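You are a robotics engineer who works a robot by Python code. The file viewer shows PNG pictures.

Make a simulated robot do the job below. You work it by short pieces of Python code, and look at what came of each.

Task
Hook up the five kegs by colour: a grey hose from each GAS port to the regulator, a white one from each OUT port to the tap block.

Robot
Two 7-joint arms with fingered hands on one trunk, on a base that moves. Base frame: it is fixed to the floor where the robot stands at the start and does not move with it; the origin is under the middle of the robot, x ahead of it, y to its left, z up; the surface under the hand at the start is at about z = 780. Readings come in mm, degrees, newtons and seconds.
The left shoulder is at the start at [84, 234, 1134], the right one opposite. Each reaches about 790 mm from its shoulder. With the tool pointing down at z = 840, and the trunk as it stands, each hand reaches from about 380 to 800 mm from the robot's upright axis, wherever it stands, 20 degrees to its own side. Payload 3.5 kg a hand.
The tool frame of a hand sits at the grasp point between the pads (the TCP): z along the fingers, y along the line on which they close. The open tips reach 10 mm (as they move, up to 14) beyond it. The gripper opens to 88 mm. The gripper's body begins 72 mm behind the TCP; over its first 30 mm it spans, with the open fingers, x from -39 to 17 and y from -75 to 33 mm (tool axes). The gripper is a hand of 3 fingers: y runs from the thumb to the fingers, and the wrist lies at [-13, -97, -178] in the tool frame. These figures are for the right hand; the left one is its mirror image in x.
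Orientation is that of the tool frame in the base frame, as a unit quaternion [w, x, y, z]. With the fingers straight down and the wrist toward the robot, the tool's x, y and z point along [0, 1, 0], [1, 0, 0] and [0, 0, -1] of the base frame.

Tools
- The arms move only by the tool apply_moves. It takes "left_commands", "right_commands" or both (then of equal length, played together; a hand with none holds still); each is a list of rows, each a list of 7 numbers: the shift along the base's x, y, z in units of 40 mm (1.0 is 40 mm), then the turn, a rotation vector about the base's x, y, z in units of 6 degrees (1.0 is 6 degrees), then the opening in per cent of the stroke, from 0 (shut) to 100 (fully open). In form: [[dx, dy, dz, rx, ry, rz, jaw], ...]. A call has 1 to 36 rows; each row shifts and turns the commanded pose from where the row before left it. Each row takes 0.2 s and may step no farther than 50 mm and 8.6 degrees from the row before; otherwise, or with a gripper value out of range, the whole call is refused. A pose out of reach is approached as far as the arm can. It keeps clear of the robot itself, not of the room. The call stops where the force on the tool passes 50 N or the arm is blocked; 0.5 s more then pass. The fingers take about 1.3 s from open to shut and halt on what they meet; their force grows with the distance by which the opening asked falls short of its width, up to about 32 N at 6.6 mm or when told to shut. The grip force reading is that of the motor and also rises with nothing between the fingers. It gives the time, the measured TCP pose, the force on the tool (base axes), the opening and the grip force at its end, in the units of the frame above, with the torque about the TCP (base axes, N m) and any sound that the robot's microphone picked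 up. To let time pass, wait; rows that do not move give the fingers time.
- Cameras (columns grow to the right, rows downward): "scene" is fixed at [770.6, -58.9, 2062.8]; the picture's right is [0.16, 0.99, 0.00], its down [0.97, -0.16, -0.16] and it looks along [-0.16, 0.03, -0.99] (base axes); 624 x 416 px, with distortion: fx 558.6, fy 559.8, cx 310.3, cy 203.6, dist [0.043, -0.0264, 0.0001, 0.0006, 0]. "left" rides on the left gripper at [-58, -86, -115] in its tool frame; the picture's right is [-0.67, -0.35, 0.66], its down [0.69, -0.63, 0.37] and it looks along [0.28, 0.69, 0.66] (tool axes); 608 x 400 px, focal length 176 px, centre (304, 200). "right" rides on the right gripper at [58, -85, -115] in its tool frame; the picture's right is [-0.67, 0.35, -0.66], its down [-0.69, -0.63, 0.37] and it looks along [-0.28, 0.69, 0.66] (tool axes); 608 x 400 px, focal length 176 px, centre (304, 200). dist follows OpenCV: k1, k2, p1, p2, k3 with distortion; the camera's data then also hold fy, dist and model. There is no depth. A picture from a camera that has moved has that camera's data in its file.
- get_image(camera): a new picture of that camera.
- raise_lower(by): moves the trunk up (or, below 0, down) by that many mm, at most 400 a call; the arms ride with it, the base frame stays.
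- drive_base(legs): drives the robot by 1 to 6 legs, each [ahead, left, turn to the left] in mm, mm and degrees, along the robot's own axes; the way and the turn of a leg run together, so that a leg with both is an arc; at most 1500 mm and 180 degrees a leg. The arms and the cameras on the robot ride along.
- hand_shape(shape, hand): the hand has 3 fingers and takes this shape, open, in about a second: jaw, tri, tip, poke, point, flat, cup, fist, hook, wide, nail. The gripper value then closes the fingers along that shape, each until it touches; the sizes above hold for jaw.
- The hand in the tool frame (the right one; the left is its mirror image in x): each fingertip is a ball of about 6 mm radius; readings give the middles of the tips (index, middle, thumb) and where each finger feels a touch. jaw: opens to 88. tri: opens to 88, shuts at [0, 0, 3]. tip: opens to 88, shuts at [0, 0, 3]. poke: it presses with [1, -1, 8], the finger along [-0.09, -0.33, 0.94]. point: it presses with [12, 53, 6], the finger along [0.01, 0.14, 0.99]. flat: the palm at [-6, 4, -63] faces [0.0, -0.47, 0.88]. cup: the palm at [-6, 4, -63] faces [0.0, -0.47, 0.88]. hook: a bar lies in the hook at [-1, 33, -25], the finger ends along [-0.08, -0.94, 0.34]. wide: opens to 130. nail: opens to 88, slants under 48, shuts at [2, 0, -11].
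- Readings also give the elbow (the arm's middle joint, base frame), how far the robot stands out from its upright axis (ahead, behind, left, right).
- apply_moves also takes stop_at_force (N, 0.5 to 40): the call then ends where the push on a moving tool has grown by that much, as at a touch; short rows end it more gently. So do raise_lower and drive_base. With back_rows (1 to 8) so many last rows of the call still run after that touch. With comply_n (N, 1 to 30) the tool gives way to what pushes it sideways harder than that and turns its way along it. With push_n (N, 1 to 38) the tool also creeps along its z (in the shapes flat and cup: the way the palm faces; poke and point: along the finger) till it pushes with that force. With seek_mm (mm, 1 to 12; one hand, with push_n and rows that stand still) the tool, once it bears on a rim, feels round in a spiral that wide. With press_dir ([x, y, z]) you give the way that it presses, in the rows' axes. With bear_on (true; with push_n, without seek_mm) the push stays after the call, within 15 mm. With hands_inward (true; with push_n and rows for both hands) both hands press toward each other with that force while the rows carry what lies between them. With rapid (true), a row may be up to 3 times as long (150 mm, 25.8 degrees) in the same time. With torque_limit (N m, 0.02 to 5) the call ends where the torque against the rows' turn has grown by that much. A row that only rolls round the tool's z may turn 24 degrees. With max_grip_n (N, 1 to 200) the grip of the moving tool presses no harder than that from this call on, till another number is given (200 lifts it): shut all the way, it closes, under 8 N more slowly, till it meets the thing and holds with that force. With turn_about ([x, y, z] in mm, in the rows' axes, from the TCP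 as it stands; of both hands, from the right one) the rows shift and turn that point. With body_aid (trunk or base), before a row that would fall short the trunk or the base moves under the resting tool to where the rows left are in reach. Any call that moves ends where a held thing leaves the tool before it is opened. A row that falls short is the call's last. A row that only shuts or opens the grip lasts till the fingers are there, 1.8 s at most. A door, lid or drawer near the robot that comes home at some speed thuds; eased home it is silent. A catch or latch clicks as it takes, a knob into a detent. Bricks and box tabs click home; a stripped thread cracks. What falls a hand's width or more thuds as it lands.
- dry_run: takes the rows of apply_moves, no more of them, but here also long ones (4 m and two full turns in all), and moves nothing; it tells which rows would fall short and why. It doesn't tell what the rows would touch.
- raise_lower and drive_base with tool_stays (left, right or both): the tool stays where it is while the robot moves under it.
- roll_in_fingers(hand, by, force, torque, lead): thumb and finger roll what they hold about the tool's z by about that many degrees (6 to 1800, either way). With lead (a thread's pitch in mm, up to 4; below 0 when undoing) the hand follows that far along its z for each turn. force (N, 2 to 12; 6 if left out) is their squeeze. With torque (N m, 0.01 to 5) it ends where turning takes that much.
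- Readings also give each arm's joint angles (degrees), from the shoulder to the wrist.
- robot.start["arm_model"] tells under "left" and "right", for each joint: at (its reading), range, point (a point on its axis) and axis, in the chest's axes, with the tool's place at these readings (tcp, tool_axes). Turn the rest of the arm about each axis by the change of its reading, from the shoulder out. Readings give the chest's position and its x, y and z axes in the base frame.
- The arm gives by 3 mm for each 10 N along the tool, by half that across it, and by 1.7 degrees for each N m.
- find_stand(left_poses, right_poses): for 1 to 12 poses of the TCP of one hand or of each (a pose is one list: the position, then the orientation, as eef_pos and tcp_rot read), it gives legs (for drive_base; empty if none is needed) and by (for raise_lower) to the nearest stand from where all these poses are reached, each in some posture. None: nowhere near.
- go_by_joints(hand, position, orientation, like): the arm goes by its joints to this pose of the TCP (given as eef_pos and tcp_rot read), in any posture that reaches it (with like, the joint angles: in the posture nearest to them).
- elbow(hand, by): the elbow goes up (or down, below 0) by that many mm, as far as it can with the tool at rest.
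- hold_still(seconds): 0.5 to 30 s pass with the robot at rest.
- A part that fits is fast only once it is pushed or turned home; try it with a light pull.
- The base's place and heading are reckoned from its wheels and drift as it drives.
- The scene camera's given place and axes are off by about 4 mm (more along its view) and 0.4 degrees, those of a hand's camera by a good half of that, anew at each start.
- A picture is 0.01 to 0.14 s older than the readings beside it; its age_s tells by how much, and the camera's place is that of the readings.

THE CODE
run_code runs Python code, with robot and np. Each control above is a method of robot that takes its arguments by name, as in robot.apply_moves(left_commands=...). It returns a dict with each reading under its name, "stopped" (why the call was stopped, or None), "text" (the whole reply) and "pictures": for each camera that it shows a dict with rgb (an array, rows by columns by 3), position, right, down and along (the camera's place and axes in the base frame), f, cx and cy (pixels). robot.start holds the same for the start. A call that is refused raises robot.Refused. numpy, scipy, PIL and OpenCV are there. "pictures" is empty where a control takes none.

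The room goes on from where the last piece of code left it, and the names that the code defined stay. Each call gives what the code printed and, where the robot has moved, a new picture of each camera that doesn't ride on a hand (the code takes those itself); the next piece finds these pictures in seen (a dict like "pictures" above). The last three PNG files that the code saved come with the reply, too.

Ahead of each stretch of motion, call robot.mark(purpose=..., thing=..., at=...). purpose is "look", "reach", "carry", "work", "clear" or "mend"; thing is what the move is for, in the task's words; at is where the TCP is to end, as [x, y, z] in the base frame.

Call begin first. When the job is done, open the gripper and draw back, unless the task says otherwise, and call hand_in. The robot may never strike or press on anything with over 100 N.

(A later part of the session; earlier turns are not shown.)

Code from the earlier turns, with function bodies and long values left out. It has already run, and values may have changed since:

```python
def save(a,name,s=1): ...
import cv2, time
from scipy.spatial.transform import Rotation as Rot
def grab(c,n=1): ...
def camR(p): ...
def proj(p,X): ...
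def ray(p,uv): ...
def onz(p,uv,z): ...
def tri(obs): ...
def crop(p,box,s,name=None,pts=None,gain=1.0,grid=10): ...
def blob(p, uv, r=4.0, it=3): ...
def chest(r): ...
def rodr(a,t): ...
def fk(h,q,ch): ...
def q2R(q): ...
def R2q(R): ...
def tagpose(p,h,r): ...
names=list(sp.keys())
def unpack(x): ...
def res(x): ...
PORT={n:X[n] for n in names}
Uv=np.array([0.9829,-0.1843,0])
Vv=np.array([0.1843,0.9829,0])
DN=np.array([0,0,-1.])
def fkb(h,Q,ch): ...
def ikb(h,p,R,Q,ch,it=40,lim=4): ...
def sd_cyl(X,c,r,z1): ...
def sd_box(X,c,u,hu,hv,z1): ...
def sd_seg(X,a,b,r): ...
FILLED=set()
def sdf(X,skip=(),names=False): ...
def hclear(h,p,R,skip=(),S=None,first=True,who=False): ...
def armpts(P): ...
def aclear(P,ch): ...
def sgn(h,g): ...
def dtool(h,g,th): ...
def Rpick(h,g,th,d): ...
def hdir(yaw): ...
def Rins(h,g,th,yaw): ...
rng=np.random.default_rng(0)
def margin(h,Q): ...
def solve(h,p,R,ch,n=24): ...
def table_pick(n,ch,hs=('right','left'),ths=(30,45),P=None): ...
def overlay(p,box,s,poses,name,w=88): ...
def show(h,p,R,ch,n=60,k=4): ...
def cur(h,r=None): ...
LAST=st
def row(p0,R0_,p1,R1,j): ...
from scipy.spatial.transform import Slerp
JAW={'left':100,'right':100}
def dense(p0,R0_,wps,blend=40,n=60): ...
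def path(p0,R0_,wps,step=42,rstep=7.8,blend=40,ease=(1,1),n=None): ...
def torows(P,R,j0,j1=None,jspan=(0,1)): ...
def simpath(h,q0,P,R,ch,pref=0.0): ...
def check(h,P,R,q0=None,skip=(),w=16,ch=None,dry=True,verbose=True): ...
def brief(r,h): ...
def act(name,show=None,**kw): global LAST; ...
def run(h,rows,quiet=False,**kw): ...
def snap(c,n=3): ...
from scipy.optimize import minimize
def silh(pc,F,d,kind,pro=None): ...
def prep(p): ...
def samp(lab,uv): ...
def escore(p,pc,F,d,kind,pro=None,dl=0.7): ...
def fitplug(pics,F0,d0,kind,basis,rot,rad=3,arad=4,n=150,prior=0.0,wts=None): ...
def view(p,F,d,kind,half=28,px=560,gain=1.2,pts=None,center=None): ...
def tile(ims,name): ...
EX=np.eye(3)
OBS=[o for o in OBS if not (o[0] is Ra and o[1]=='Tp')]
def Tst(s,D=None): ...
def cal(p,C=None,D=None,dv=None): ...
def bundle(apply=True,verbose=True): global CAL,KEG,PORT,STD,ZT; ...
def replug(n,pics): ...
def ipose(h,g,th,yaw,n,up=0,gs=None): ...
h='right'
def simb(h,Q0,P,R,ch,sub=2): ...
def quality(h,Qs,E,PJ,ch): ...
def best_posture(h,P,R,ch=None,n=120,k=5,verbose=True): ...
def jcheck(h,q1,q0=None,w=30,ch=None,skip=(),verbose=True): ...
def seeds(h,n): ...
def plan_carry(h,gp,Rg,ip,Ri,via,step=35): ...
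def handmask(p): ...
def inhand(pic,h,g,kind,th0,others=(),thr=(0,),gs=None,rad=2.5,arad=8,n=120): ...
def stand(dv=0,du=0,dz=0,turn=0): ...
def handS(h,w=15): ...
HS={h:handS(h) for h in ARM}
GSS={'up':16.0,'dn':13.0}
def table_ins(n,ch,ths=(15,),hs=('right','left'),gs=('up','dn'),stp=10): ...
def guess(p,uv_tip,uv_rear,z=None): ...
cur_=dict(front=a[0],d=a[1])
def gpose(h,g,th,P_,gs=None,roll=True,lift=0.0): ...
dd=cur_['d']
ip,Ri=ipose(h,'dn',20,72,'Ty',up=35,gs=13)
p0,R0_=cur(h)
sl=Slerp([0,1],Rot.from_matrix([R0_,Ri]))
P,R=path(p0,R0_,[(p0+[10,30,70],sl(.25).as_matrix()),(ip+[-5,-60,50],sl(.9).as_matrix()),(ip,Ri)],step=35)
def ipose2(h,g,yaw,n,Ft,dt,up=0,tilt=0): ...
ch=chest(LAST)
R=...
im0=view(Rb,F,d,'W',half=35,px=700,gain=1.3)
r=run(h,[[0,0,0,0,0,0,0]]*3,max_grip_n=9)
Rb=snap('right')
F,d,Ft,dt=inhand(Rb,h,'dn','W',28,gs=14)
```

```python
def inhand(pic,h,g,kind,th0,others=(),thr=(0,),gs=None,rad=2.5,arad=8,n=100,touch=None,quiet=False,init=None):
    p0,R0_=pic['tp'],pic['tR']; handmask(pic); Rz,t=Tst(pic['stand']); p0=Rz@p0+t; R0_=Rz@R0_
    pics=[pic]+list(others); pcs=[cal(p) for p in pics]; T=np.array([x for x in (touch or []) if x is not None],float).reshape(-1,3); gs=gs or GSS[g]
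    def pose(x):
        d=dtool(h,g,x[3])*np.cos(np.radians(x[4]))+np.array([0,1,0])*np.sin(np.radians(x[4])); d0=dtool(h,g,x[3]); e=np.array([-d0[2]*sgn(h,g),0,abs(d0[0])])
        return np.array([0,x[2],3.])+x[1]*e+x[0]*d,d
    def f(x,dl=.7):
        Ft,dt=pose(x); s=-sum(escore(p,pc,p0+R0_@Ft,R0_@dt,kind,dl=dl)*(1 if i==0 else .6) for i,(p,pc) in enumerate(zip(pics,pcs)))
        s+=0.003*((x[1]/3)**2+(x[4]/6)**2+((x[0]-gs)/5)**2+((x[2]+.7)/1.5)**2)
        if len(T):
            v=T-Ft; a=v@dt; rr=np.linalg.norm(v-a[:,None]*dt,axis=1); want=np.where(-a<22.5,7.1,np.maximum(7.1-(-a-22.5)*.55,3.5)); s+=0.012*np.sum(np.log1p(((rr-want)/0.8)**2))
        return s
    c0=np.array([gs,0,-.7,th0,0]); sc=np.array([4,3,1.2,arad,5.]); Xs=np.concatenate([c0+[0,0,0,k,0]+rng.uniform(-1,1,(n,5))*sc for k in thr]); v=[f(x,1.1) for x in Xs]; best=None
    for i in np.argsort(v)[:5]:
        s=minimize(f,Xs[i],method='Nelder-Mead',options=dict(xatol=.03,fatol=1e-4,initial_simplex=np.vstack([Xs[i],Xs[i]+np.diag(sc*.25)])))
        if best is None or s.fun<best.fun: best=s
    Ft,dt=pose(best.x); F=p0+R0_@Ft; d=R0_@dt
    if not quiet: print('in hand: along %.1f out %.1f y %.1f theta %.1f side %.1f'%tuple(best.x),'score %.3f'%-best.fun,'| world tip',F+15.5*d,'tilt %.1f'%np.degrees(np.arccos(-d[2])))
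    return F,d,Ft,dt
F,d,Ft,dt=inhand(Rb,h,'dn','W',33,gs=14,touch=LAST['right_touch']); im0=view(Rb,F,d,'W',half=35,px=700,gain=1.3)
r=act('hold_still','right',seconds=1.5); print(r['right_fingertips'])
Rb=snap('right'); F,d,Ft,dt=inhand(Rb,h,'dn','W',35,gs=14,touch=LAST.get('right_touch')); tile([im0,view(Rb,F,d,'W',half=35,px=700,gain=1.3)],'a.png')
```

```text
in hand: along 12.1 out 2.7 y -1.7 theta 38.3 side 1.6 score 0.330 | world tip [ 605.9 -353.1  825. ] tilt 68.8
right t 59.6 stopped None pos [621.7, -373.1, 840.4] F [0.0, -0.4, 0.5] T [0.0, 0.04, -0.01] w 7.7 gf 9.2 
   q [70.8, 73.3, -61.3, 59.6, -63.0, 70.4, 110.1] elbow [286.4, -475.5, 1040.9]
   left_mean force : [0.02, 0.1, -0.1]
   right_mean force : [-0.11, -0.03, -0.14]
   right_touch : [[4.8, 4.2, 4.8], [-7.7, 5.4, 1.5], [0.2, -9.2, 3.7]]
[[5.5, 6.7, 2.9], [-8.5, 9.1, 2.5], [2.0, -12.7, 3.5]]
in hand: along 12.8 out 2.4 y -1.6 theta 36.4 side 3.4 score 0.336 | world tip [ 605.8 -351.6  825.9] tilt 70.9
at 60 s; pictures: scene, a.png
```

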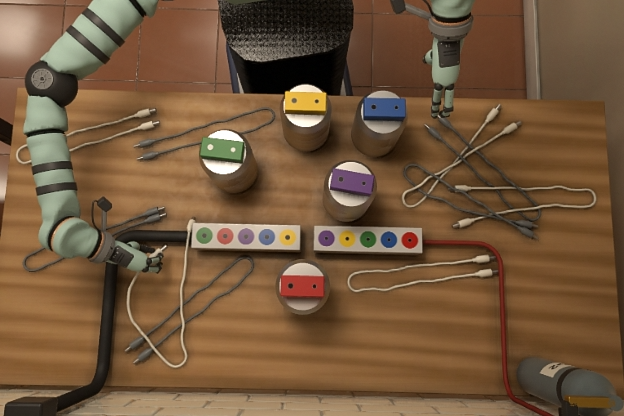

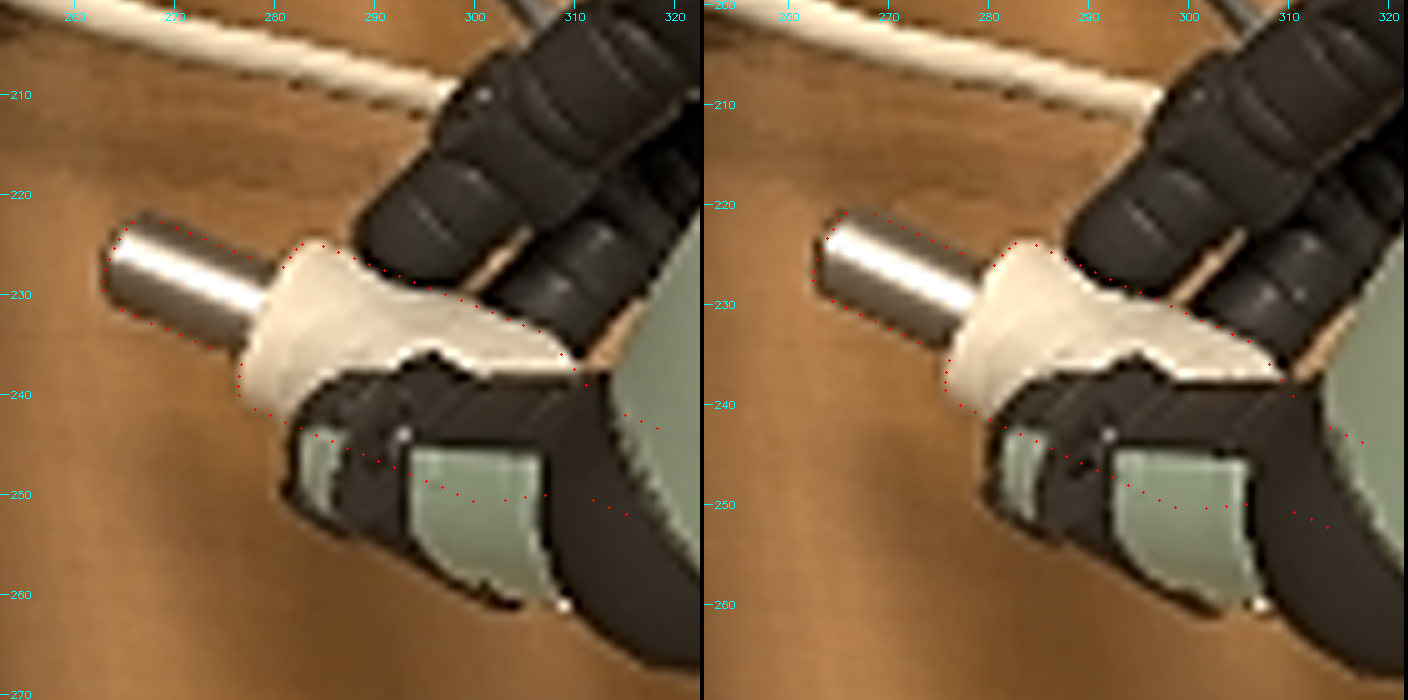

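```python
def sl_(Ra_,Rb_,f): return Slerp([0,1],Rot.from_matrix([Ra_,Rb_]))(f).as_matrix()
p0,R0_=cur(h); ip,Ri=ipose2(h,'dn',50,'Ty',Ft,dt,up=33)
P,R=path(p0,R0_,[(p0+[10,30,70],sl_(R0_,Ri,.25)),(ip+[-5,-60,50],sl_(R0_,Ri,.9)),(ip,Ri)],step=35)
Q,t=check(h,P,R,skip=('table',))
if 'every row' in t:
    r=run(h,torows(P,R,0)); print(r['right_fingertips'],r['chest position'])
    Rb=snap('right'); Sb=snap('scene'); Lb=snap('left')
    F,d,Ft,dt=inhand(Rb,h,'dn','W',35,thr=(-20,0,20),gs=13,touch=LAST.get('right_touch'))
    tile([view(Rb,F,d,'W',half=50,px=700,pts=[PORT['Ty']],gain=1.6),view(Lb,F,d,'W',half=35,px=700,pts=[PORT['Ty']])],'a.png'); crop(Sb,(110,170,350,390),5,'b.png')
```

```text
rows 17 hand clear (45.5, 'tap', [5.0, 24.0, -16.0]) at 17 | sim err 0 margin 57 arm clear 48@16 minJ6 72 end [ 76.  50. -54.  72. -71.  74.  20.] elbow [ 358. -389.  999.]
  dry: every row is in reach
right t 63.1 stopped stopped in row 16 (right hand): the held thing left the tool; the commanded pose is now the measured one pos [623.1, -136.3, 914.1] F [0.5, -0.4, 0.1] T [-0.02, -0.02, -0.01] w 0.0 gf 4.0 
   q [74.6, 57.3, -51.1, 75.3, -68.3, 76.1, 28.5] elbow [335.4, -416.2, 1024.7]
   right joints allow a turn about the tool's z of : [240.0, -170.0]
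   stopped in row 16 (right hand) : the held thing left the tool; the commanded pose is now the measured one
[[5.1, 3.0, 4.9], [-9.0, 3.3, 3.3], [-0.3, -6.5, 2.9]] [43.0, -0.1, 1073.6]
in hand: along 10.4 out 1.3 y -1.9 theta 17.4 side 0.4 score 0.288 | world tip [ 618.6 -141.2  887.7] tilt 23.3
at 63 s; pictures: scene, a.png, b.png
```

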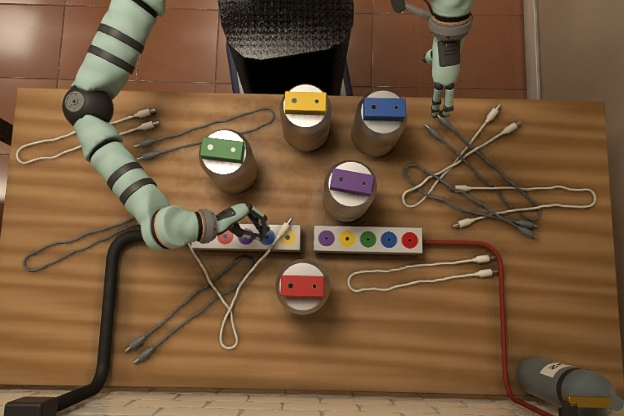

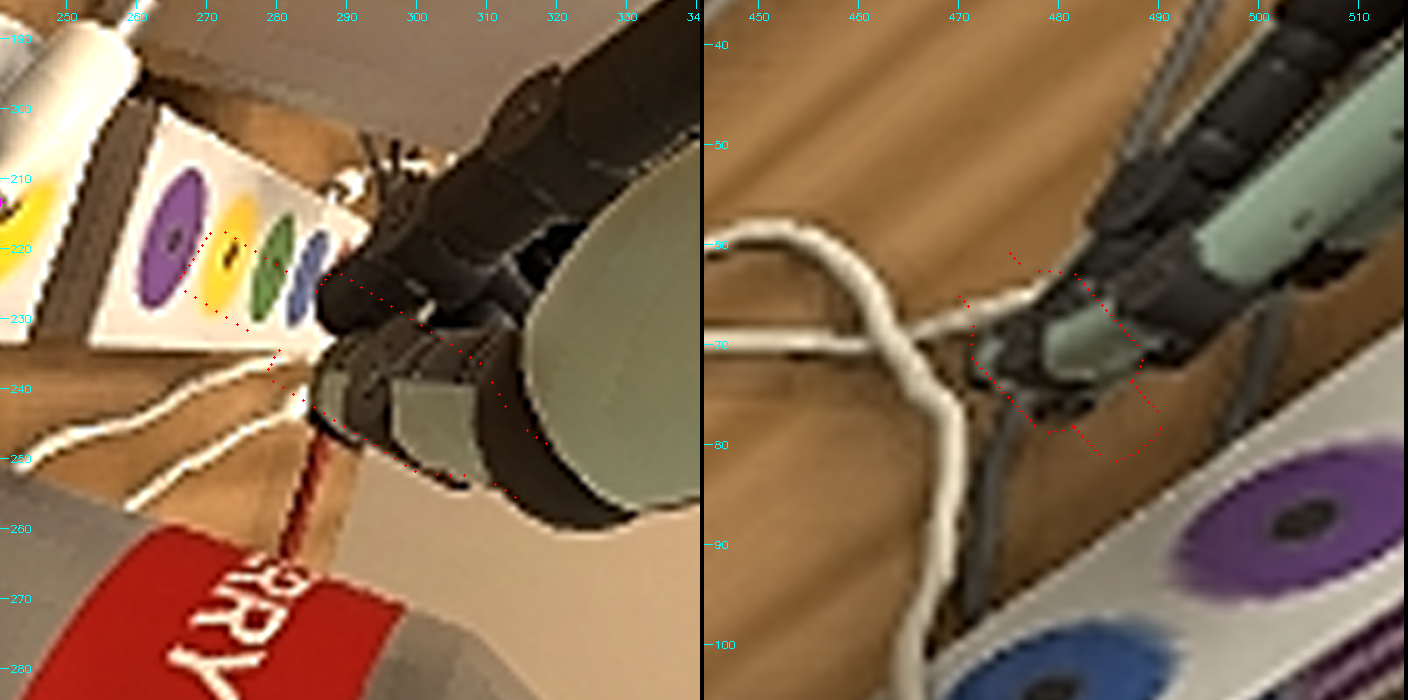

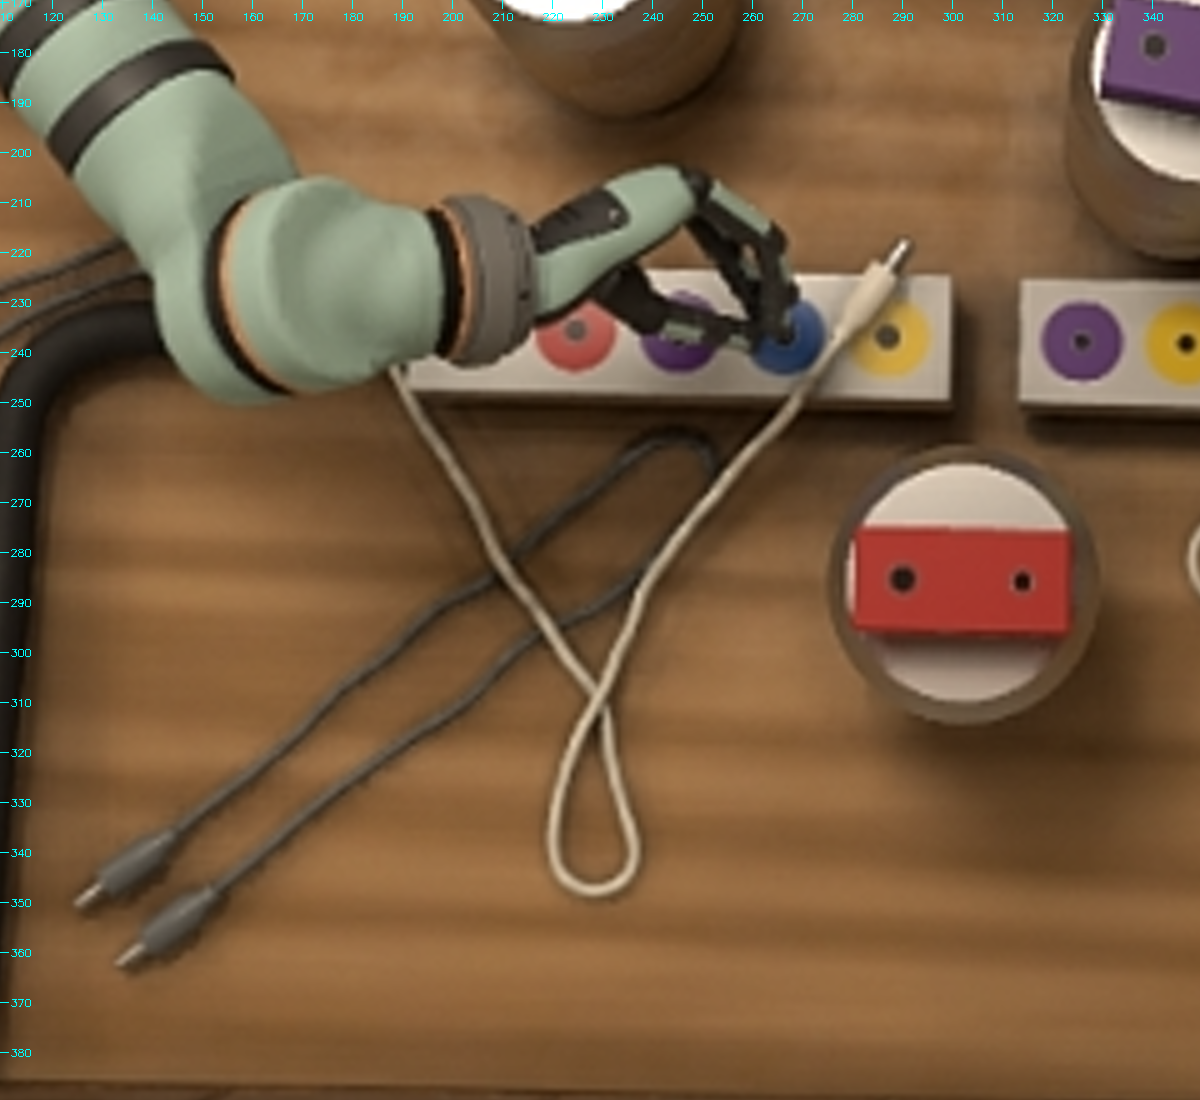

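```python
F0,d0=guess(Sb,(291,217.6),(277.5,237),z=838)
c=fitplug([Lb,Sb,Rb],F0,d0,'W',EX,[EX[2],np.cross(d0,EX[2])],rad=4,arad=8,n=300); print(c,c[1].round(3).tolist(), 'u',c[0]@Uv,PORT['Ty']@Uv)
tile([view(Rb,c[0],c[1],'W',half=35,px=500),view(Lb,c[0],c[1],'W',half=25,px=500),view(Sb,c[0],c[1],'W',half=20,px=500)],'a.png')
GSS['v']=12
ch=stand(0,0,-20)
def table_v(n,ch,th=60,hs=('right','left'),stp=20):
    for h in hs:
        for g in ('up','dn'):
            out=[]
            for y in range(-180,180,stp):
                p,R=ipose(h,g,th,y,n,gs=13); c=hclear(h,p,R,S=HS[h][HS[h][:,2]<-20],skip=(n,'tap','reg'))
                if c>=8:
                    s=solve(h,p,R,ch,20)
                    if s is not None and s[1][0]>8: out.append('%d:%d/%d'%(y,c,s[1][0]))
            print(n,th,h,g,' '.join(out))
for n in ('Ty','Tb','Tp','Tr','Tg','Rp','Ry','Rg','Rb','Rr'): table_v(n,ch)
```

```text
(array([602.1, -82.1, 839.3]), array([-0.8,  0.6, -0. ]), np.float64(1.059), array([-0.5, -0.9,  1.6,  3.3, -1.6])) [-0.76, 0.649, -0.028] u 606.9359439216464 636.1935760663678
Ty 60 right up 20:20/12 40:23/9 100:22/15
Ty 60 right dn -60:29/19 -40:15/9 20:38/27 40:55/27
Ty 60 left up -60:23/12 -40:15/9
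Ty 60 left dn 20:13/8 40:32/20
Tb 60 right up 0:19/11 20:31/9 100:34/19 120:42/30 140:27/29
Tb 60 right dn -140:24/11 -80:32/19 20:48/27 40:67/30 60:66/22
Tb 60 left up -80:31/17 -60:17/10
Tb 60 left dn 0:17/10 20:35/21
Tp 60 right up -40:22/13 -20:24/14 0:23/10 100:26/30 120:44/30 140:67/30
Tp 60 right dn -140:36/24 -120:31/20 -100:41/19 0:25/26 20:52/30 40:49/30 60:52/30
Tp 60 left up -100:30/15 -80:20/12
Tp 60 left dn -20:36/11 0:41/19
Tr 60 right up -60:28/16 -40:36/14 -20:25/12 80:21/21 100:36/30 120:62/30 140:69/30
Tr 60 right dn -140:40/14 -120:54/19 -100:15/9 -20:13/17 0:48/30 20:44/30 40:46/30 60:55/30
Tr 60 left up -120:30/8 -100:19/14
Tr 60 left dn -20:44/13
Tg 60 right up -60:44/20 -40:38/19 -20:12/9 60:26/18 80:38/30 100:52/30 120:49/30 140:48/30
Tg 60 right dn -160:33/25 -140:61/24 -120:35/18 -20:50/30 0:47/30 20:46/30 40:46/30 60:49/30
Tg 60 left up 
Tg 60 left dn 
Rp 60 right up 
Rp 60 right dn 
Rp 60 left up 
Rp 60 left dn 80:10/15
Ry 60 right up 120:14/18
Ry 60 right dn 
Ry 60 left up 
Ry 60 left dn 100:10/12
Rg 60 right up 
Rg 60 right dn 
Rg 60 left up -120:29/25
Rg 60 left dn 
Rb 60 right up 
Rb 60 right dn 
Rb 60 left up -120:72/30 -100:43/30 -80:13/28
Rb 60 left dn -20:22/30 0:20/30 20:24/22
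Rr 60 right up 
Rr 60 right dn 
Rr 60 left up -120:58/30 -100:59/30 -80:55/30 -60:33/27 -40:19/13
Rr 60 left dn -20:53/30 0:55/30 20:56/30 40:45/30
at 63 s; pictures: a.png
```

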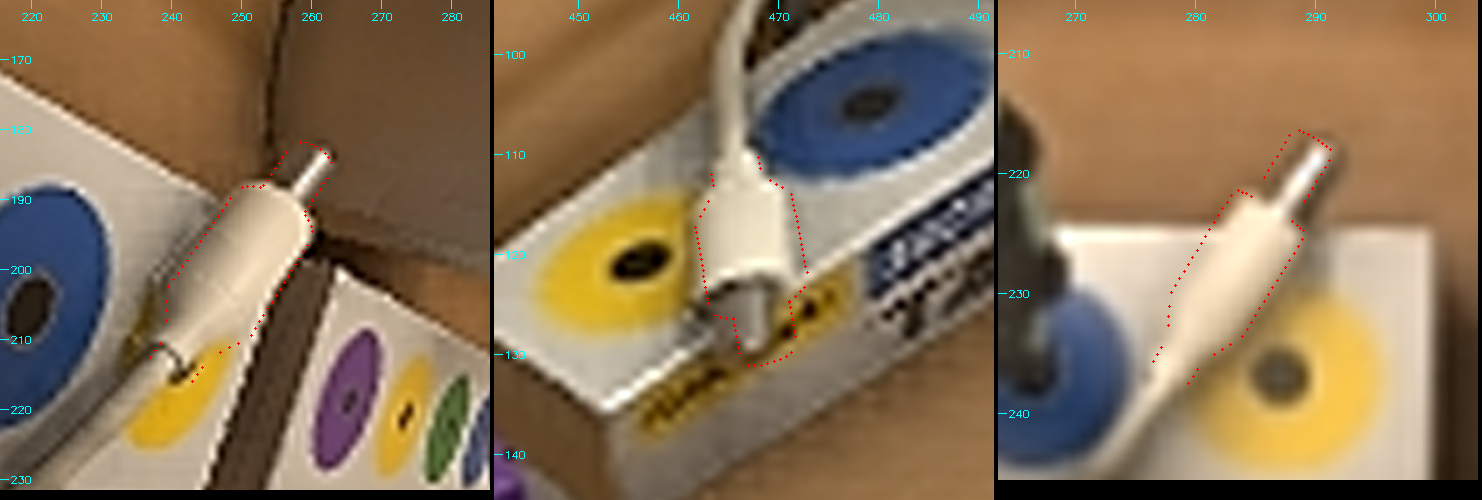

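```python
TIPS={'right':np.array([[5,12.5,2.7],[-9,12.5,3],[0,-12.5,3.6]])}; TIPS['left']=TIPS['right']*[-1,1,1]
GSS={'up':15.5,'dn':12.0}
cur_=dict(front=np.array([602.1,-82.1,PORT['Ty'][2]+7.6]),d=hdir(139.5))
gp,Rg=gpose(h,'dn',0,cur_); print(gp,(TIPS[h]@Rg.T+gp).round(1).tolist(),hclear(h,gp,Rg,skip=('tap',),who=True))
p0,R0_=cur(h)
P,R=path(p0,R0_,[(gp+[0,-15,70],sl_(R0_,Rg,.8)),(gp+[0,0,35],Rg)],step=30,blend=20)
def frame(x,z):
    z=np.array(z,float); z/=np.linalg.norm(z); x=np.array(x,float); x-=z*(x@z); x/=np.linalg.norm(x); return np.array([x,np.cross(z,x),z]).T
Rtop=frame(hdir(115),hdir(25))
Pl,Rl=path(gp,Rg,[(gp+[0,0,80],Rg),([590,-200,1200],sl_(Rg,Rtop,.5)),([560,-220,1400],Rtop),([500,-100,1600],Rtop)],step=40,blend=80)
ip,Ri=ipose(h,'dn',0,35,'yO',up=40,gs=12); print(hclear(h,ip-[0,0,40],Ri,skip=('kegy',),who=True))
Pk,Rk=path(Pl[-1],Rtop,[([480,-100,1330],Rtop),(ip+[20,-20,80],Ri),(ip,Ri)],step=45,blend=60)
PA=np.concatenate([P,[gp],Pl[1:],Pk[1:]]);RA=np.concatenate([R,[Rg],Rl[1:],Rk[1:]])
Q,t=check(h,PA,RA,skip=('tap',)); print(Q[::4].round().astype(int)); print(len(P),len(Pl),len(Pk))
```

```text
[611.3 -89.8 839.9] [[615.5, -77.1, 836.9], [626.2, -86.2, 836.6], [603.1, -99.4, 836.6]] (27.5, 'kegg', [60.0, -89.0, -119.0])
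(55.3, 'kegg', [60.0, -89.0, -119.0])
rows 59 hand clear (21.7, 'kegg', [60.0, -89.0, -119.0]) at 7 | sim err 75 margin 2 arm clear -39@57 minJ6 45 end [  28.    5.   -0.  142. -133.   92.   41.] elbow [ 187. -250.  780.]
  dry: right hand would fall short: row 26, 27, 28, 29, 30 (row 26: joint 4 at its end (1 is at the shoulder); short by 19.0 mm and 7.0 degrees; the last pose is in reach with the trunk moved by 100.0 mm; with body_aid the robot looks for a place from which the rows 
[[  75   57  -51   75  -69   74   32]
 [  77   61  -56   87  -75   55   79]
 [  87   61  -67   92  -92   50  131]
 [  93   55  -75   88 -106   56  167]
 [  91   54  -72   88 -109   61  169]
 [  80   65  -40  102 -118   68  170]
 [  70   64   -8  107 -125   69  170]
 [  74   44   13  111 -148   69  170]
 [  94   33   14  103 -162   66  170]
 [ 120   34    3   79 -162   65  170]
 [ 104   32    8   99 -162   69  170]
 [  71   23   11  130 -162   62  170]
 [  59   17    7  142 -156   64  139]
 [  50   40    0  142 -124   47  115]
 [  40   23    0  142 -124   79   62]]
15 24 22
at 63 s; pictures: scene
```

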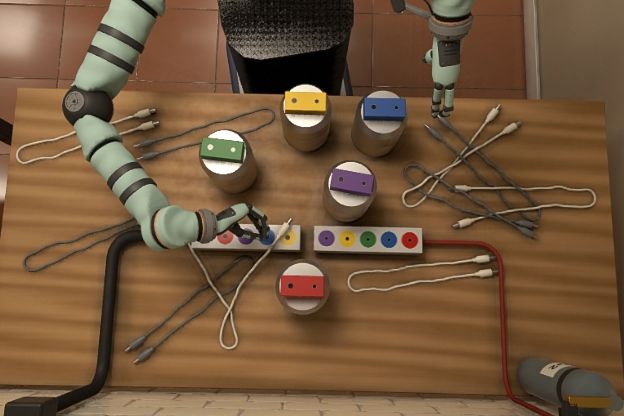

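```python
def table_k(n,ch,th=0,hs=('right','left'),stp=20,gs=('up','dn')):
    for h in hs:
        for g in gs:
            out=[]
            for y in range(-180,180,stp):
                p,R=ipose(h,g,th,y,n,gs=GSS[g]); c=hclear(h,p,R,S=HS[h][HS[h][:,2]<-45],skip=(n,))
                if c>=4:
                    s=solve(h,p,R,ch,20)
                    if s is not None and s[1][0]>8: out.append('%d:%d/%d'%(y,c,s[1][0]))
            print(n,th,h,g,' '.join(out))
ch=stand(0,0,0)
for n in ('yO','yG','gO','gG','pO','pG','bO','bG','rO','rG'): table_k(n,ch,3)
```

```text
yO 3 right up -180:18/10 0:26/9 100:27/8
yO 3 right dn 120:20/13
yO 3 left up -40:4/8
yO 3 left dn 
yG 3 right up -180:26/13 0:18/9
yG 3 right dn -60:17/9 -40:22/11 -20:19/8
yG 3 left up -160:8/13 -20:27/12 0:21/11
yG 3 left dn 
gO 3 right up 80:27/16 100:27/30 120:27/30 140:23/30 160:20/30
gO 3 right dn 20:20/12 40:25/26 60:25/30 80:20/30 100:18/15
gO 3 left up -40:8/10
gO 3 left dn -20:10/8 0:20/13
gG 3 right up 100:6/29 120:9/29 140:16/30 160:24/30
gG 3 right dn -60:19/14
gG 3 left up -120:14/9 -60:9/15 -40:27/18
gG 3 left dn 0:15/13
pO 3 right up 120:26/13 140:22/20
pO 3 right dn 60:24/16 80:19/25
pO 3 left up -140:8/30
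pO 3 left dn -40:10/9
pG 3 right up 120:10/13
pG 3 right dn 
pG 3 left up -140:28/30 -120:27/30 -100:25/30
pG 3 left dn -80:26/30 -60:21/30 -40:18/29
bO 3 right up 20:25/8 40:4/18 140:20/11
bO 3 right dn -20:21/13 0:18/21
bO 3 left up -180:22/29 -160:13/30 -140:9/30 0:21/11 20:8/13
bO 3 left dn -40:4/14 60:6/12
bG 3 right up 
bG 3 right dn -20:19/11 0:15/18
bG 3 left up -180:21/15 -160:25/30 -140:29/30 -120:27/30 -100:26/24 -80:24/10 20:13/10
bG 3 left dn -100:22/30 -80:26/30 -60:24/30 -40:18/20
rO 3 right up 20:29/15 60:24/18 80:27/28
rO 3 right dn -20:20/13 0:18/19 20:19/30
rO 3 left up 
rO 3 left dn 20:23/13
rG 3 right up 
rG 3 right dn -20:19/12 0:15/17
rG 3 left up -20:27/18
rG 3 left dn
at 63 s; pictures: none, as the robot has not moved
```

```python
for dz in (-45,-100):
  ch=stand(0,0,dz); print('dz',dz)
  for th in (9,):
    for yaw in (60,65,70,75):
        p,R=ipose(h,'dn',th,yaw,'Ty',gs=12.5); print(th,yaw,hclear(h,p,R,S=HS[h][HS[h][:,2]<-35],who=True),hclear(h,p,R,skip=('tap',),who=True)); show(h,p,R,ch,k=2)
```

```text
dz -45
9 60 (-9.9, 'tap', [38.0, -72.0, -120.0]) (5.8, 'table', [60.0, -89.0, -119.0])
   [  90.   40. -115.   45.    2.   95.  -57.] score 7 elbow [ 385. -327. 1033.]
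   [  62.   27.  -18.   44.  153. -107. -142.] score 7 elbow [ 343. -313.  914.]
9 65 (1.7, 'tap', [6.0, -24.0, -62.0]) (5.8, 'table', [60.0, -89.0, -119.0])
   [  85.   35. -102.   32.  -18.  107.  -56.] score 9 elbow [ 385. -307. 1004.]
   [  79.   35.  -79.   32. -151. -106. -162.] score 9 elbow [ 377. -313.  985.]
9 70 (1.7, 'tap', [6.0, -24.0, -62.0]) (5.8, 'table', [60.0, -89.0, -119.0])
  none
9 75 (1.7, 'tap', [6.0, -24.0, -62.0]) (5.8, 'table', [60.0, -89.0, -119.0])
  none
dz -100
9 60 (-9.9, 'tap', [38.0, -72.0, -120.0]) (5.8, 'table', [60.0, -89.0, -119.0])
   [ 111.   48. -133.   66.   18.   91.  -64.] score 7 elbow [ 408. -341. 1062.]
   [ 101.   54. -111.   67.    3.   82.  -51.] score 7 elbow [ 396. -374. 1029.]
9 65 (1.7, 'tap', [6.0, -24.0, -62.0]) (5.8, 'table', [60.0, -89.0, -119.0])
   [ 109.   45. -134.   59.   12.  100.  -65.] score 9 elbow [ 414. -328. 1050.]
   [ 106.   48. -125.   59.    6.   96.  -60.] score 9 elbow [ 410. -342. 1039.]
9 70 (1.7, 'tap', [6.0, -24.0, -62.0]) (5.8, 'table', [60.0, -89.0, -119.0])
   [  96.   47. -103.   51.  -16.  102.  -52.] score 13 elbow [ 407. -347. 1001.]
   [ 81.  45. -65.  51. -48. 102. -37.] score 11 elbow [ 391. -359.  943.]
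9 75 (1.7, 'tap', [6.0, -24.0, -62.0]) (5.8, 'table', [60.0, -89.0, -119.0])
   [  96.   41. -104.   40.  -24.  116.  -58.] score 15 elbow [ 415. -321.  988.]
   [  98.   41. -110.   40.  -19.  117.  -61.] score 14 elbow [ 417. -317.  995.]
at 63 s; pictures: none, as the robot has not moved
```

```python
def stand(dv=0,du=0,dz=0,turn=0):
    x=np.polyval(np.polyfit([0,-40.1,-72.6],[26.5,40.2,54.0],2),dz) if dz<0 else 26.5*(1-min(dz,130)/130*0.9); pit=max(10-0.075*dz,0)
    c=np.array([x,0,1120.9+dz]); Rc=Rot.from_euler('y',pit,degrees=True).as_matrix()
    Rz=Rot.from_euler('z',turn,degrees=True).as_matrix(); o=np.array([-5.1,2.4,0])
    return (Rz@(c-o)+o+dv*Vv+du*Uv,Rz@Rc)
for a in ((0,0,80),(0,-70,0)):
    print(a); ch=stand(*a)
    table_k('yO',ch,5,('right',),stp=15)
    table_v('Ty',ch,55,('left',),stp=15)
print('theta 45/55/65 at stand 0')
for th in (45,55,65): table_v('Ty',stand(0,0,-30),th,('left',),stp=10)
```

```text
(0, 0, 80)
yO 5 right up -180:19/9 -165:7/12 15:28/10 45:25/10 60:25/9 75:27/11 90:27/16 105:28/23
yO 5 right dn -75:4/8 -60:4/11 -45:5/14 -30:15/10 -15:22/9 30:22/11 45:26/19 120:21/18
Ty 55 left up -60:16/14
Ty 55 left dn 30:39/19 45:15/14
(0, -70, 0)
yO 5 right up -15:25/8 0:27/17 15:28/13 30:29/10 90:27/14 105:28/25
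yO 5 right dn -75:4/12 -60:4/20 -45:5/20 -30:15/10 30:22/11 45:26/20
Ty 55 left up 
Ty 55 left dn 
theta 45/55/65 at stand 0
Ty 45 left up 
Ty 45 left dn 20:26/10 30:30/12 40:15/9
Ty 55 left up -60:16/16 -50:33/16 -40:18/11
Ty 55 left dn 20:17/10 30:39/17 40:27/19
Ty 65 left up -70:20/15 -60:30/18 -50:33/18 -40:14/9
Ty 65 left dn 30:25/13 40:38/18 50:18/11 90:22/10
at 63 s; pictures: none, as the robot has not moved
```

```python
gp,Rg=gpose(h,'dn',3,cur_); p0,R0_=cur(h)
P,R=path(p0,R0_,[(gp+[0,-15,65],sl_(R0_,Rg,.8)),(gp+[0,0,32],Rg)],step=30,blend=20)
Q,t=check(h,np.concatenate([P,[gp]]),np.concatenate([R,[Rg]]),skip=('tap',),w=28)
if 'every row' in t:
    robot.mark(purpose='mend',thing='white hose plug that slipped onto the tap block',at=[float(v) for v in gp])
    r=run(h,torows(P,R,0,30,(0,.3)))
    Rb=snap('right'); handmask(Rb); Sb=snap('scene'); Lb=snap('left')
    a=fitplug([Rb],cur_['front'],cur_['d'],'W',EX[:2],EX[2]); print(a,a[1].round(3).tolist())
    ns=['Ty','Tb','Tp','Tr','Rp','Ry','Rg']; 
    tile([view(Rb,a[0],a[1],'W',half=45,px=720,pts=[PORT[n] for n in ns]),crop(Rb,(0,0,608,400),1,pts=proj(cal(Rb),[PORT[n] for n in ns]),grid=50)],'a.png')
```

```text
rows 15 hand clear (20.8, 'kegg', [60.0, -89.0, -119.0]) at 8 | sim err 0 margin 3 arm clear 28@14 minJ6 50 end [  89.   53.  -76.   85. -103.   52.  169.] elbow [ 367. -380. 1063.]
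  dry: every row is in reach
right t 67.0 stopped None pos [613.3, -91.8, 873.8] F [-0.6, 1.0, -0.1] T [-0.02, 0.01, -0.01] w 22.2 gf 0.1 
   q [91.8, 54.8, -75.1, 87.4, -102.8, 55.5, 168.9] elbow [366.3, -384.7, 1080.0]
   right joints allow a turn about the tool's z of : [0.0, -70.0]
(array([604.6, -80. , 837.5]), array([-0.7,  0.7,  0. ]), np.float64(0.382), array([ 2.2,  1.8, -2.4])) [-0.732, 0.681, 0.0]
at 67 s; pictures: scene, a.png
```

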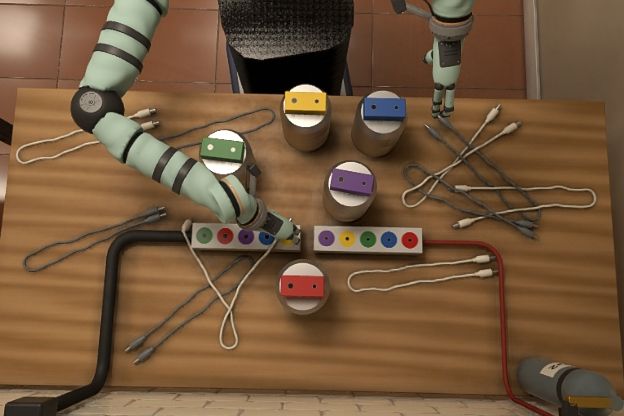

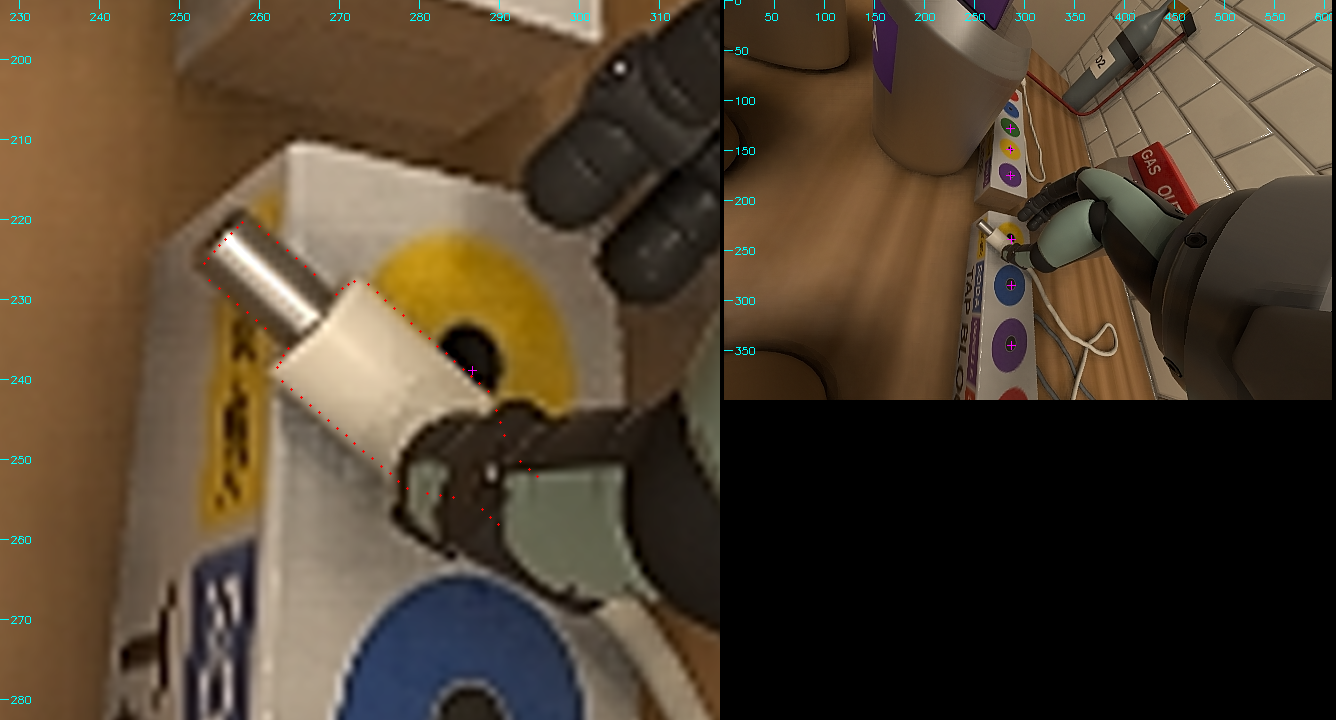

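```python
HUE={'g':115,'y':42,'b':218,'p':280,'r':2}
def findport(p,n,rmax=9.5):
    pc=cal(p); c=PORT[n].copy(); col=n[1] if n[0].isupper() else n[0]
    v=c-pc['position']; dist=np.linalg.norm(v)
    if v@pc['along']<0.25*dist or -v[2]/dist<0.25: return None
    g=np.arange(-13,13.01,0.4); gx,gy=np.meshgrid(g,g); rr=np.hypot(gx,gy)
    for it in range(4):
        uv=proj(pc,np.stack([c[0]+gx.ravel(),c[1]+gy.ravel(),np.full(gx.size,c[2])],1))
        if uv.min()<1 or uv[:,0].max()>p['rgb'].shape[1]-2 or uv[:,1].max()>p['rgb'].shape[0]-2: return None
        w=samp(p['rgb'],uv).reshape(len(g),len(g),3); ring=(rr>rmax)&(rr<12.5); bg=np.median(w[ring],0)
        hsv=cv2.cvtColor((bg/255).astype(np.float32)[None,None],cv2.COLOR_RGB2HSV)[0,0]
        if abs((hsv[0]-HUE[col]+180)%360-180)>(11 if col in 'yr' else 35) or hsv[1]<(0.45 if col=='y' else 0.15): return None
        ch=bg-bg.mean(); ch/=np.linalg.norm(ch); s=((bg-w)@ch)/(bg@ch); m=np.clip((s-0.25)*2,0,1)*(rr<rmax)
        if m.sum()<50: return None
        c[0]+=(m*gx).sum()/m.sum(); c[1]+=(m*gy).sum()/m.sum()
    rad=np.sqrt(m.sum()*0.16/np.pi); cov=np.array([[(m*a*b).sum()/m.sum() for a in (gx,gy)] for b in (gx,gy)]); ev=np.linalg.eigvalsh(cov)
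    if np.percentile(np.abs(s[ring]),97)>0.3 or ev[1]/ev[0]>1.6 or not 3<rad<7.5 or np.linalg.norm(c-PORT[n])>6: return None
    return proj(pc,c),c-PORT[n],rad
def addobs(p,verbose=True):
    out=[]
    for n in names:
        if n in FILLED or any(o[0] is p and o[1]==n for o in OBS): continue
        f=findport(p,n)
        if f is not None: OBS.append((p,n,f[0])); out.append('%s(%.1f,%.1f r%.1f)'%(n,f[1][0],f[1][1],f[2]))
    if verbose: print(p['name'],' '.join(out))
addobs(Rb); addobs(Lb); X=bundle(); ZT=780.7
for n in ('Tb','Tp','Rp','Ry'): print(n,findport(Rb,n))
cur_['front'][2]=PORT['Ty'][2]+7.6
a=fitplug([Rb],cur_['front']+[2,2,0],cur_['d'],'W',EX[:2],EX[2]); b=fitplug([Rb,Lb],a[0],a[1],'W',EX,EX[2],rad=2); print(a,b)
```

```text
right Tp(-0.2,1.2 r5.8) Tb(-0.1,1.2 r6.1) Rp(0.5,1.5 r4.4) Ry(0.5,1.7 r4.0) Rg(0.3,1.9 r3.4)
left bO(-0.1,0.8 r5.9) bG(-0.1,1.0 r4.5) pO(0.2,0.7 r5.8) pG(0.3,0.8 r4.3) Tg(-0.3,0.9 r5.1) Tr(-0.3,0.7 r4.9) Tp(0.2,0.6 r5.7)
{'scene': [-1.76, -0.88, 2.73, -0.31, -0.23, 0.02], 'left': [-2.98, 1.22, -0.18, 0.03, 0.19, 0.03], 'right': [-0.82, -0.78, -1.05, -0.05, 0.17, -0.0]} rms 0.46 z [973.8 829.9 781.1] {}
max port shift 1.46 mean [-1.2  0.5 -0.1]
Tb (array([286.4, 283.8]), array([0. , 0.1, 0. ]), np.float32(6.074429))
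Tp (array([286.4, 343.1]), array([-0. ,  0.2,  0. ]), np.float32(5.8376503))
Rp (array([286.3, 174.2]), array([0.3, 0.2, 0. ]), np.float32(4.344485))
Ry (array([286.2, 148.6]), array([0.2, 0.3, 0. ]), np.float32(3.9653971))
(array([603.4, -80.6, 837.5]), array([-0.7,  0.7,  0. ]), np.float64(0.384), array([-1. , -0.9, -2.8])) (array([603.2, -80.9, 838.3]), array([-0.7,  0.7,  0. ]), np.float64(0.807), array([-0.3, -0.3,  0.8, -0.5]))
at 67 s; pictures: none, as the robot has not moved
```

```python
cur_=dict(front=a[0],d=a[1]); gp,Rg=gpose(h,'dn',3,cur_); p0,R0_=cur(h); print(gp)
P,R=path(p0,R0_,[(gp+[0,0,18],Rg),(gp+[0,0,0.8],Rg)],step=12,blend=8)
r=run(h,torows(P,R,28,28)); print(r['right_fingertips'])
if r['right_force'][2]<1 and not r.get('right_touch'):
    r=run(h,[[0,0,0,0,0,0,28]]*3,push_n=1.5,press_dir=[0,0,-1])
r=run(h,[[0,0,0,0,0,0,0]]*2,max_grip_n=10); print(r['right_fingertips'])
Rb=snap('right'); F,d,Ft,dt=inhand(Rb,h,'dn','W',3,touch=LAST.get('right_touch')); tile([view(Rb,F,d,'W',half=35,px=700,gain=1.3)],'a.png')
```

```text
[612.3 -88.9 840.1]
right t 68.0 stopped None pos [611.1, -85.1, 839.4] F [0.8, -0.1, 2.8] T [0.0, 0.0, 0.04] w 22.2 gf 0.1 
   q [84.1, 51.4, -71.0, 86.6, -111.9, 54.8, 173.2] elbow [363.1, -378.6, 1056.4]
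   right_touch : [None, [-8.2, 16.5, 9.3], None]
   right joints allow a turn about the tool's z of : [0.0, -70.0]
[[4.9, 17.8, 3.0], [-9.5, 18.6, 2.9], [0.2, -19.2, 2.3]]
right t 69.1 stopped None pos [610.1, -86.8, 839.0] F [0.3, -0.3, 1.6] T [0.02, -0.01, -0.02] w 14.4 gf 10.5 
   q [84.1, 51.4, -71.1, 86.6, -111.8, 54.8, 173.1] elbow [361.9, -378.3, 1054.3]
   left_mean force : [-0.01, 0.02, 0.1]
   right_mean force : [0.44, 0.64, 2.21]
   right_touch : [[5.0, 7.4, 2.0], [-9.5, 9.3, 3.2], [-0.2, -7.2, 1.3]]
   right joints allow a turn about the tool's z of : [0.0, -70.0]
[[5.3, 12.0, 3.4], [-9.9, 13.4, 2.0], [0.7, -11.0, 2.2]]
in hand: along 12.1 out -3.5 y 1.4 theta -6.5 side -6.6 score 0.309 | world tip [589.5 -69.8 843.9] tilt 99.3
at 69 s; pictures: scene, a.png
```

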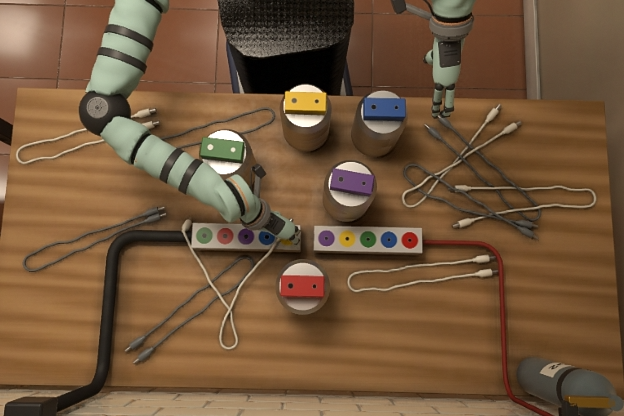

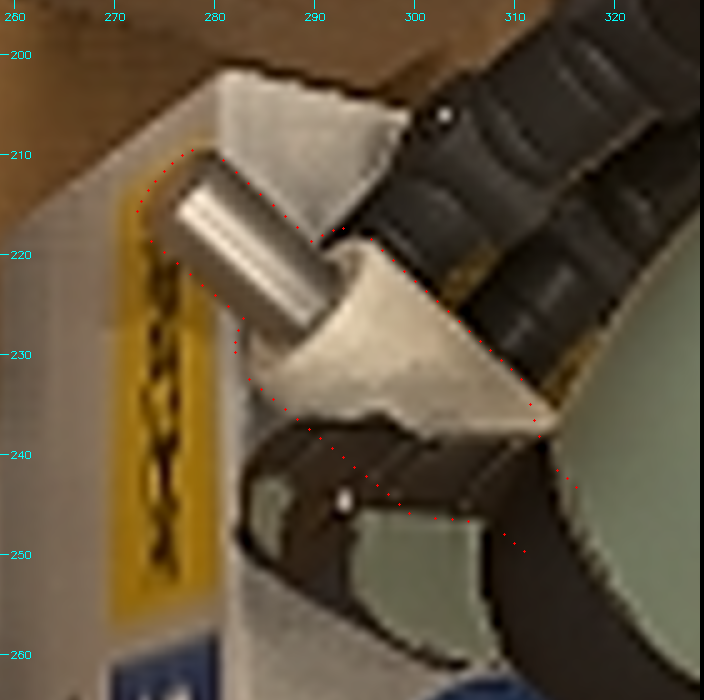

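```python
def simmany(h,q0,paths,ch):
    T=max(len(P) for P,R in paths); N=len(paths)
    PP=np.array([np.concatenate([P,np.repeat(P[-1:],T-len(P),0)]) for P,R in paths]); RR=np.array([np.concatenate([R,np.repeat(R[-1:],T-len(R),0)]) for P,R in paths])
    Q=np.tile(np.array(q0,float),(N,1)) if np.ndim(q0)==1 else np.array(q0,float); out=[Q];E=[np.zeros(N)];PJ=[fkb(h,Q,ch)[2]]
    for i in range(1,T):
        Q,e,pj=ikb(h,PP[:,i],RR[:,i],Q,ch,it=5,lim=0); out.append(Q);E.append(e);PJ.append(pj)
    return np.array(out),np.array(E),np.array(PJ)
def rank(h,q0,paths,tags,ch,k=6,skip0=3):
    Qs,E,PJ=simmany(h,q0,paths,ch); sc,mg,ac,j6,j2=quality(h,Qs[skip0:],E[skip0:],PJ[skip0:],ch)
    sc=np.minimum.reduce([np.minimum(mg,28),ac/2,j6+15,j2+8])-5*np.maximum(E.max(0)-2,0)-0.1*np.array([len(P) for P,R in paths])
    o=np.argsort(-sc)[:k]
    for i in o: print('  ',i,tags[i],'rows',len(paths[i][0])-1,'score %.0f margin %.0f ac %.0f j6 %.0f j2 %.0f err %.0f'%(sc[i],mg[i],ac[i],j6[i],j2[i],E[:,i].max()),Qs[-1,i].round().astype(int).tolist())
    return o,Qs
def rz(a): return Rot.from_euler('z',a,degrees=True).as_matrix()
def Rfree(h,g,yaw,pitch,tilt):
    """plug level, pointing to yaw, hand rolled up about it by pitch; then plug tipped down by tilt"""
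    d=hdir(yaw); R=Rpick(h,g,0,d); ax=d if np.cross(d,R[:,1])[2]>0 else -d
    R=Rot.from_rotvec(ax*np.radians(pitch)).as_matrix()@R
    return Rot.from_rotvec(np.cross(d,DN)*np.radians(tilt)).as_matrix()@R
print(LAST['chest position']); p0,R0_=cur(h); JAW[h]=0
ch=stand(0,0,80); R1=rz(-25)@R0_; p1=p0+[0,-10,90]
q1=simmany(h,LAST['right_joint angles'],[path(p0,R0_,[(p0+[0,0,30],R0_),(p1,R1)])],chest(LAST))[0][-1,0]; print(q1)
x1,Rx1,_,_=fk(h,q1,ch); print(x1)
ip,Ri=ipose(h,'dn',0,45,'yO',up=30,gs=12)
paths=[];tags=[]
for yaw in (50,70,90,110,130):
  for pitch in (45,70,95):
    for tilt in (-20,0,20):
        Rt=Rfree(h,'dn',yaw,pitch,tilt)
        P,R=path(x1,Rx1,[([580,-230,1380],sl_(Rx1,Rt,.7)),([520,-130,1620],Rt),([520,-130,1340],Rt),(ip+[40,-20,100],Ri),(ip,Ri)],step=48,blend=10)
        paths.append((P,R)); tags.append((yaw,pitch,tilt))
o,Qs=rank(h,q1,paths,tags,ch); print(Qs[::3,o[0]].round().astype(int))
```

```text
[42.2, 1.2, 1083.2]
[  69.2   35.9  -27.5   93.2 -164.   105.9  172. ]
[ 599.6 -101.1 1139.6]
   38 (130, 45, 20) rows 32 score 4 margin 8 ac 77 j6 48 j2 55 err 0 [9, 35, -25, 127, -91, 49, 19]
   41 (130, 70, 20) rows 31 score 3 margin 7 ac 77 j6 52 j2 62 err 0 [7, 31, -22, 127, -95, 54, 19]
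   37 (130, 45, 0) rows 34 score 2 margin 5 ac 77 j6 53 j2 57 err 0 [8, 32, -23, 127, -94, 53, 19]
   44 (130, 95, 20) rows 33 score 0 margin 4 ac 77 j6 48 j2 67 err 0 [5, 25, -18, 127, -102, 63, 17]
   40 (130, 70, 0) rows 33 score -2 margin 2 ac 77 j6 46 j2 64 err 0 [8, 33, -24, 127, -93, 52, 19]
   35 (110, 95, 20) rows 33 score -3 margin 1 ac 77 j6 2 j2 33 err 0 [40, 64, -67, 129, -162, -16, 135]
[[  69   36  -28   93 -164  106  172]
 [  71   44  -18   98 -156  104  163]
 [  76   51   -6   93 -144   99  147]
 [  95   50   -8   82 -142  101  142]
 [ 118   44  -14   60 -143   99  137]
 [  91   46   -7   96 -145   97  150]
 [  65   43   -3  118 -149   90  155]
 [  49   38   -1  129 -141   72  137]
 [  34   37   -5  133 -122   55  107]
 [  26   39  -12  131  -99   48   64]
 [  15   37  -21  129  -92   50   29]
 [   9   35  -25  127  -91   49   19]
 [   9   35  -25  127  -91   49   19]
 [   9   35  -25  127  -91   49   19]
 [   9   35  -25  127  -91   49   19]]
at 69 s; pictures: none, as the robot has not moved
```

```python
t0=time.time(); q0=LAST['right_joint angles']; ch0=chest(LAST)
paths=[];tags=[]
for yaw in (-30,-15,0):
  for pitch in (0,15,30):
    for tilt in (0,12,25):
        R1=Rfree(h,'dn',137+yaw,pitch,tilt); paths.append(path(p0,R0_,[(p0+[0,0,35],R0_),(p0+[0,-10,170],R1)],blend=20)); tags.append((yaw,pitch,tilt))
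o,Qs=rank(h,q0,paths,tags,ch0,skip0=4,k=5); print(Qs[:,o[0]].round().astype(int))
```

```text
18 (0, 0, 0) rows 6 score 3 margin 3 ac 117 j6 68 j2 50 err 0 [100, 57, -66, 87, -106, 73, 166]
   19 (0, 0, 12) rows 6 score -0 margin 1 ac 111 j6 73 j2 50 err 0 [99, 57, -64, 94, -123, 77, 170]
   20 (0, 0, 25) rows 7 score -0 margin 0 ac 84 j6 77 j2 52 err 0 [97, 55, -62, 101, -141, 85, 171]
   12 (-15, 15, 0) rows 6 score -1 margin 0 ac 56 j6 88 j2 63 err 0 [69, 41, -23, 103, -158, 96, 172]
   21 (0, 15, 0) rows 6 score -1 margin 0 ac 92 j6 64 j2 48 err 0 [83, 59, -48, 98, -116, 64, 172]
[[  84   51  -71   87 -112   55  173]
 [  84   51  -69   87 -112   57  172]
 [  87   53  -68   88 -111   60  171]
 [  91   55  -68   89 -110   64  170]
 [  95   56  -67   89 -108   68  169]
 [  98   57  -67   88 -107   71  167]
 [ 100   57  -66   87 -106   73  166]
 [ 100   57  -66   87 -106   73  166]
 [ 100   57  -66   87 -106   73  166]
 [ 100   57  -66   87 -106   73  166]]
at 69 s; pictures: none, as the robot has not moved
```

```python
ch=stand(0,0,80); res_=[]
for yaw in (90,115,140):
  for pitch in (30,60,90):
    for tilt in (0,25):
        Rt=Rfree(h,'dn',yaw,pitch,tilt); ps=np.array([580,-200,1280.])
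        P,R=path(ps,Rt,[([570,-240,1420],Rt),([520,-130,1620],Rt),([520,-130,1340],Rt),(ip+[40,-20,100],Ri),(ip,Ri)],step=60,rstep=10,blend=10)
        b=best_posture(h,P,R,ch,n=40,k=1,verbose=False)
        if b: res_.append((round(b[0][1]),yaw,pitch,tilt,b[0][0].round().astype(int).tolist()))
for x in sorted(res_,reverse=True)[:8]: print(x)
show(h,ip,Ri,ch,k=6)
```

```text
(15, 140, 90, 25, [49, 14, 29, 88, 129, -80, -58])
(15, 140, 60, 25, [53, 71, -24, 101, 139, -28, -60])
(15, 140, 60, 0, [47, 41, 7, 100, 105, -61, -6])
(14, 115, 90, 25, [99, 83, -106, 110, 83, 65, -47])
(13, 140, 90, 0, [98, 79, -108, 100, 69, 75, -5])
(13, 115, 90, 0, [42, 62, -29, 115, -54, -35, 137])
(9, 140, 30, 25, [63, 44, 1, 100, 97, -97, 4])
(9, 115, 60, 25, [45, 38, 3, 118, 61, -63, 5])
   [   1.    2.   -5.  126.  112.  -93. -118.] score 18 elbow [  60. -251.  897.]
   [   5.   24.  -18.  127. -102.   63.   17.] score 17 elbow [  84. -356.  922.]
   [ 27.  57. -50. 128. -44.  19.  -3.] score 16 elbow [ 173. -471. 1043.]
   [  93.   58. -129.  128.  -84.  -57.   91.] score 16 elbow [ 316. -407. 1247.]
   [ 43.  65. -70. 129.  21.  17. -63.] score 15 elbow [ 216. -480. 1104.]
   [  68.   66. -100.  129.   57.   33. -104.] score 15 elbow [ 267. -462. 1177.]
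at 69 s; pictures: none, as the robot has not moved
```

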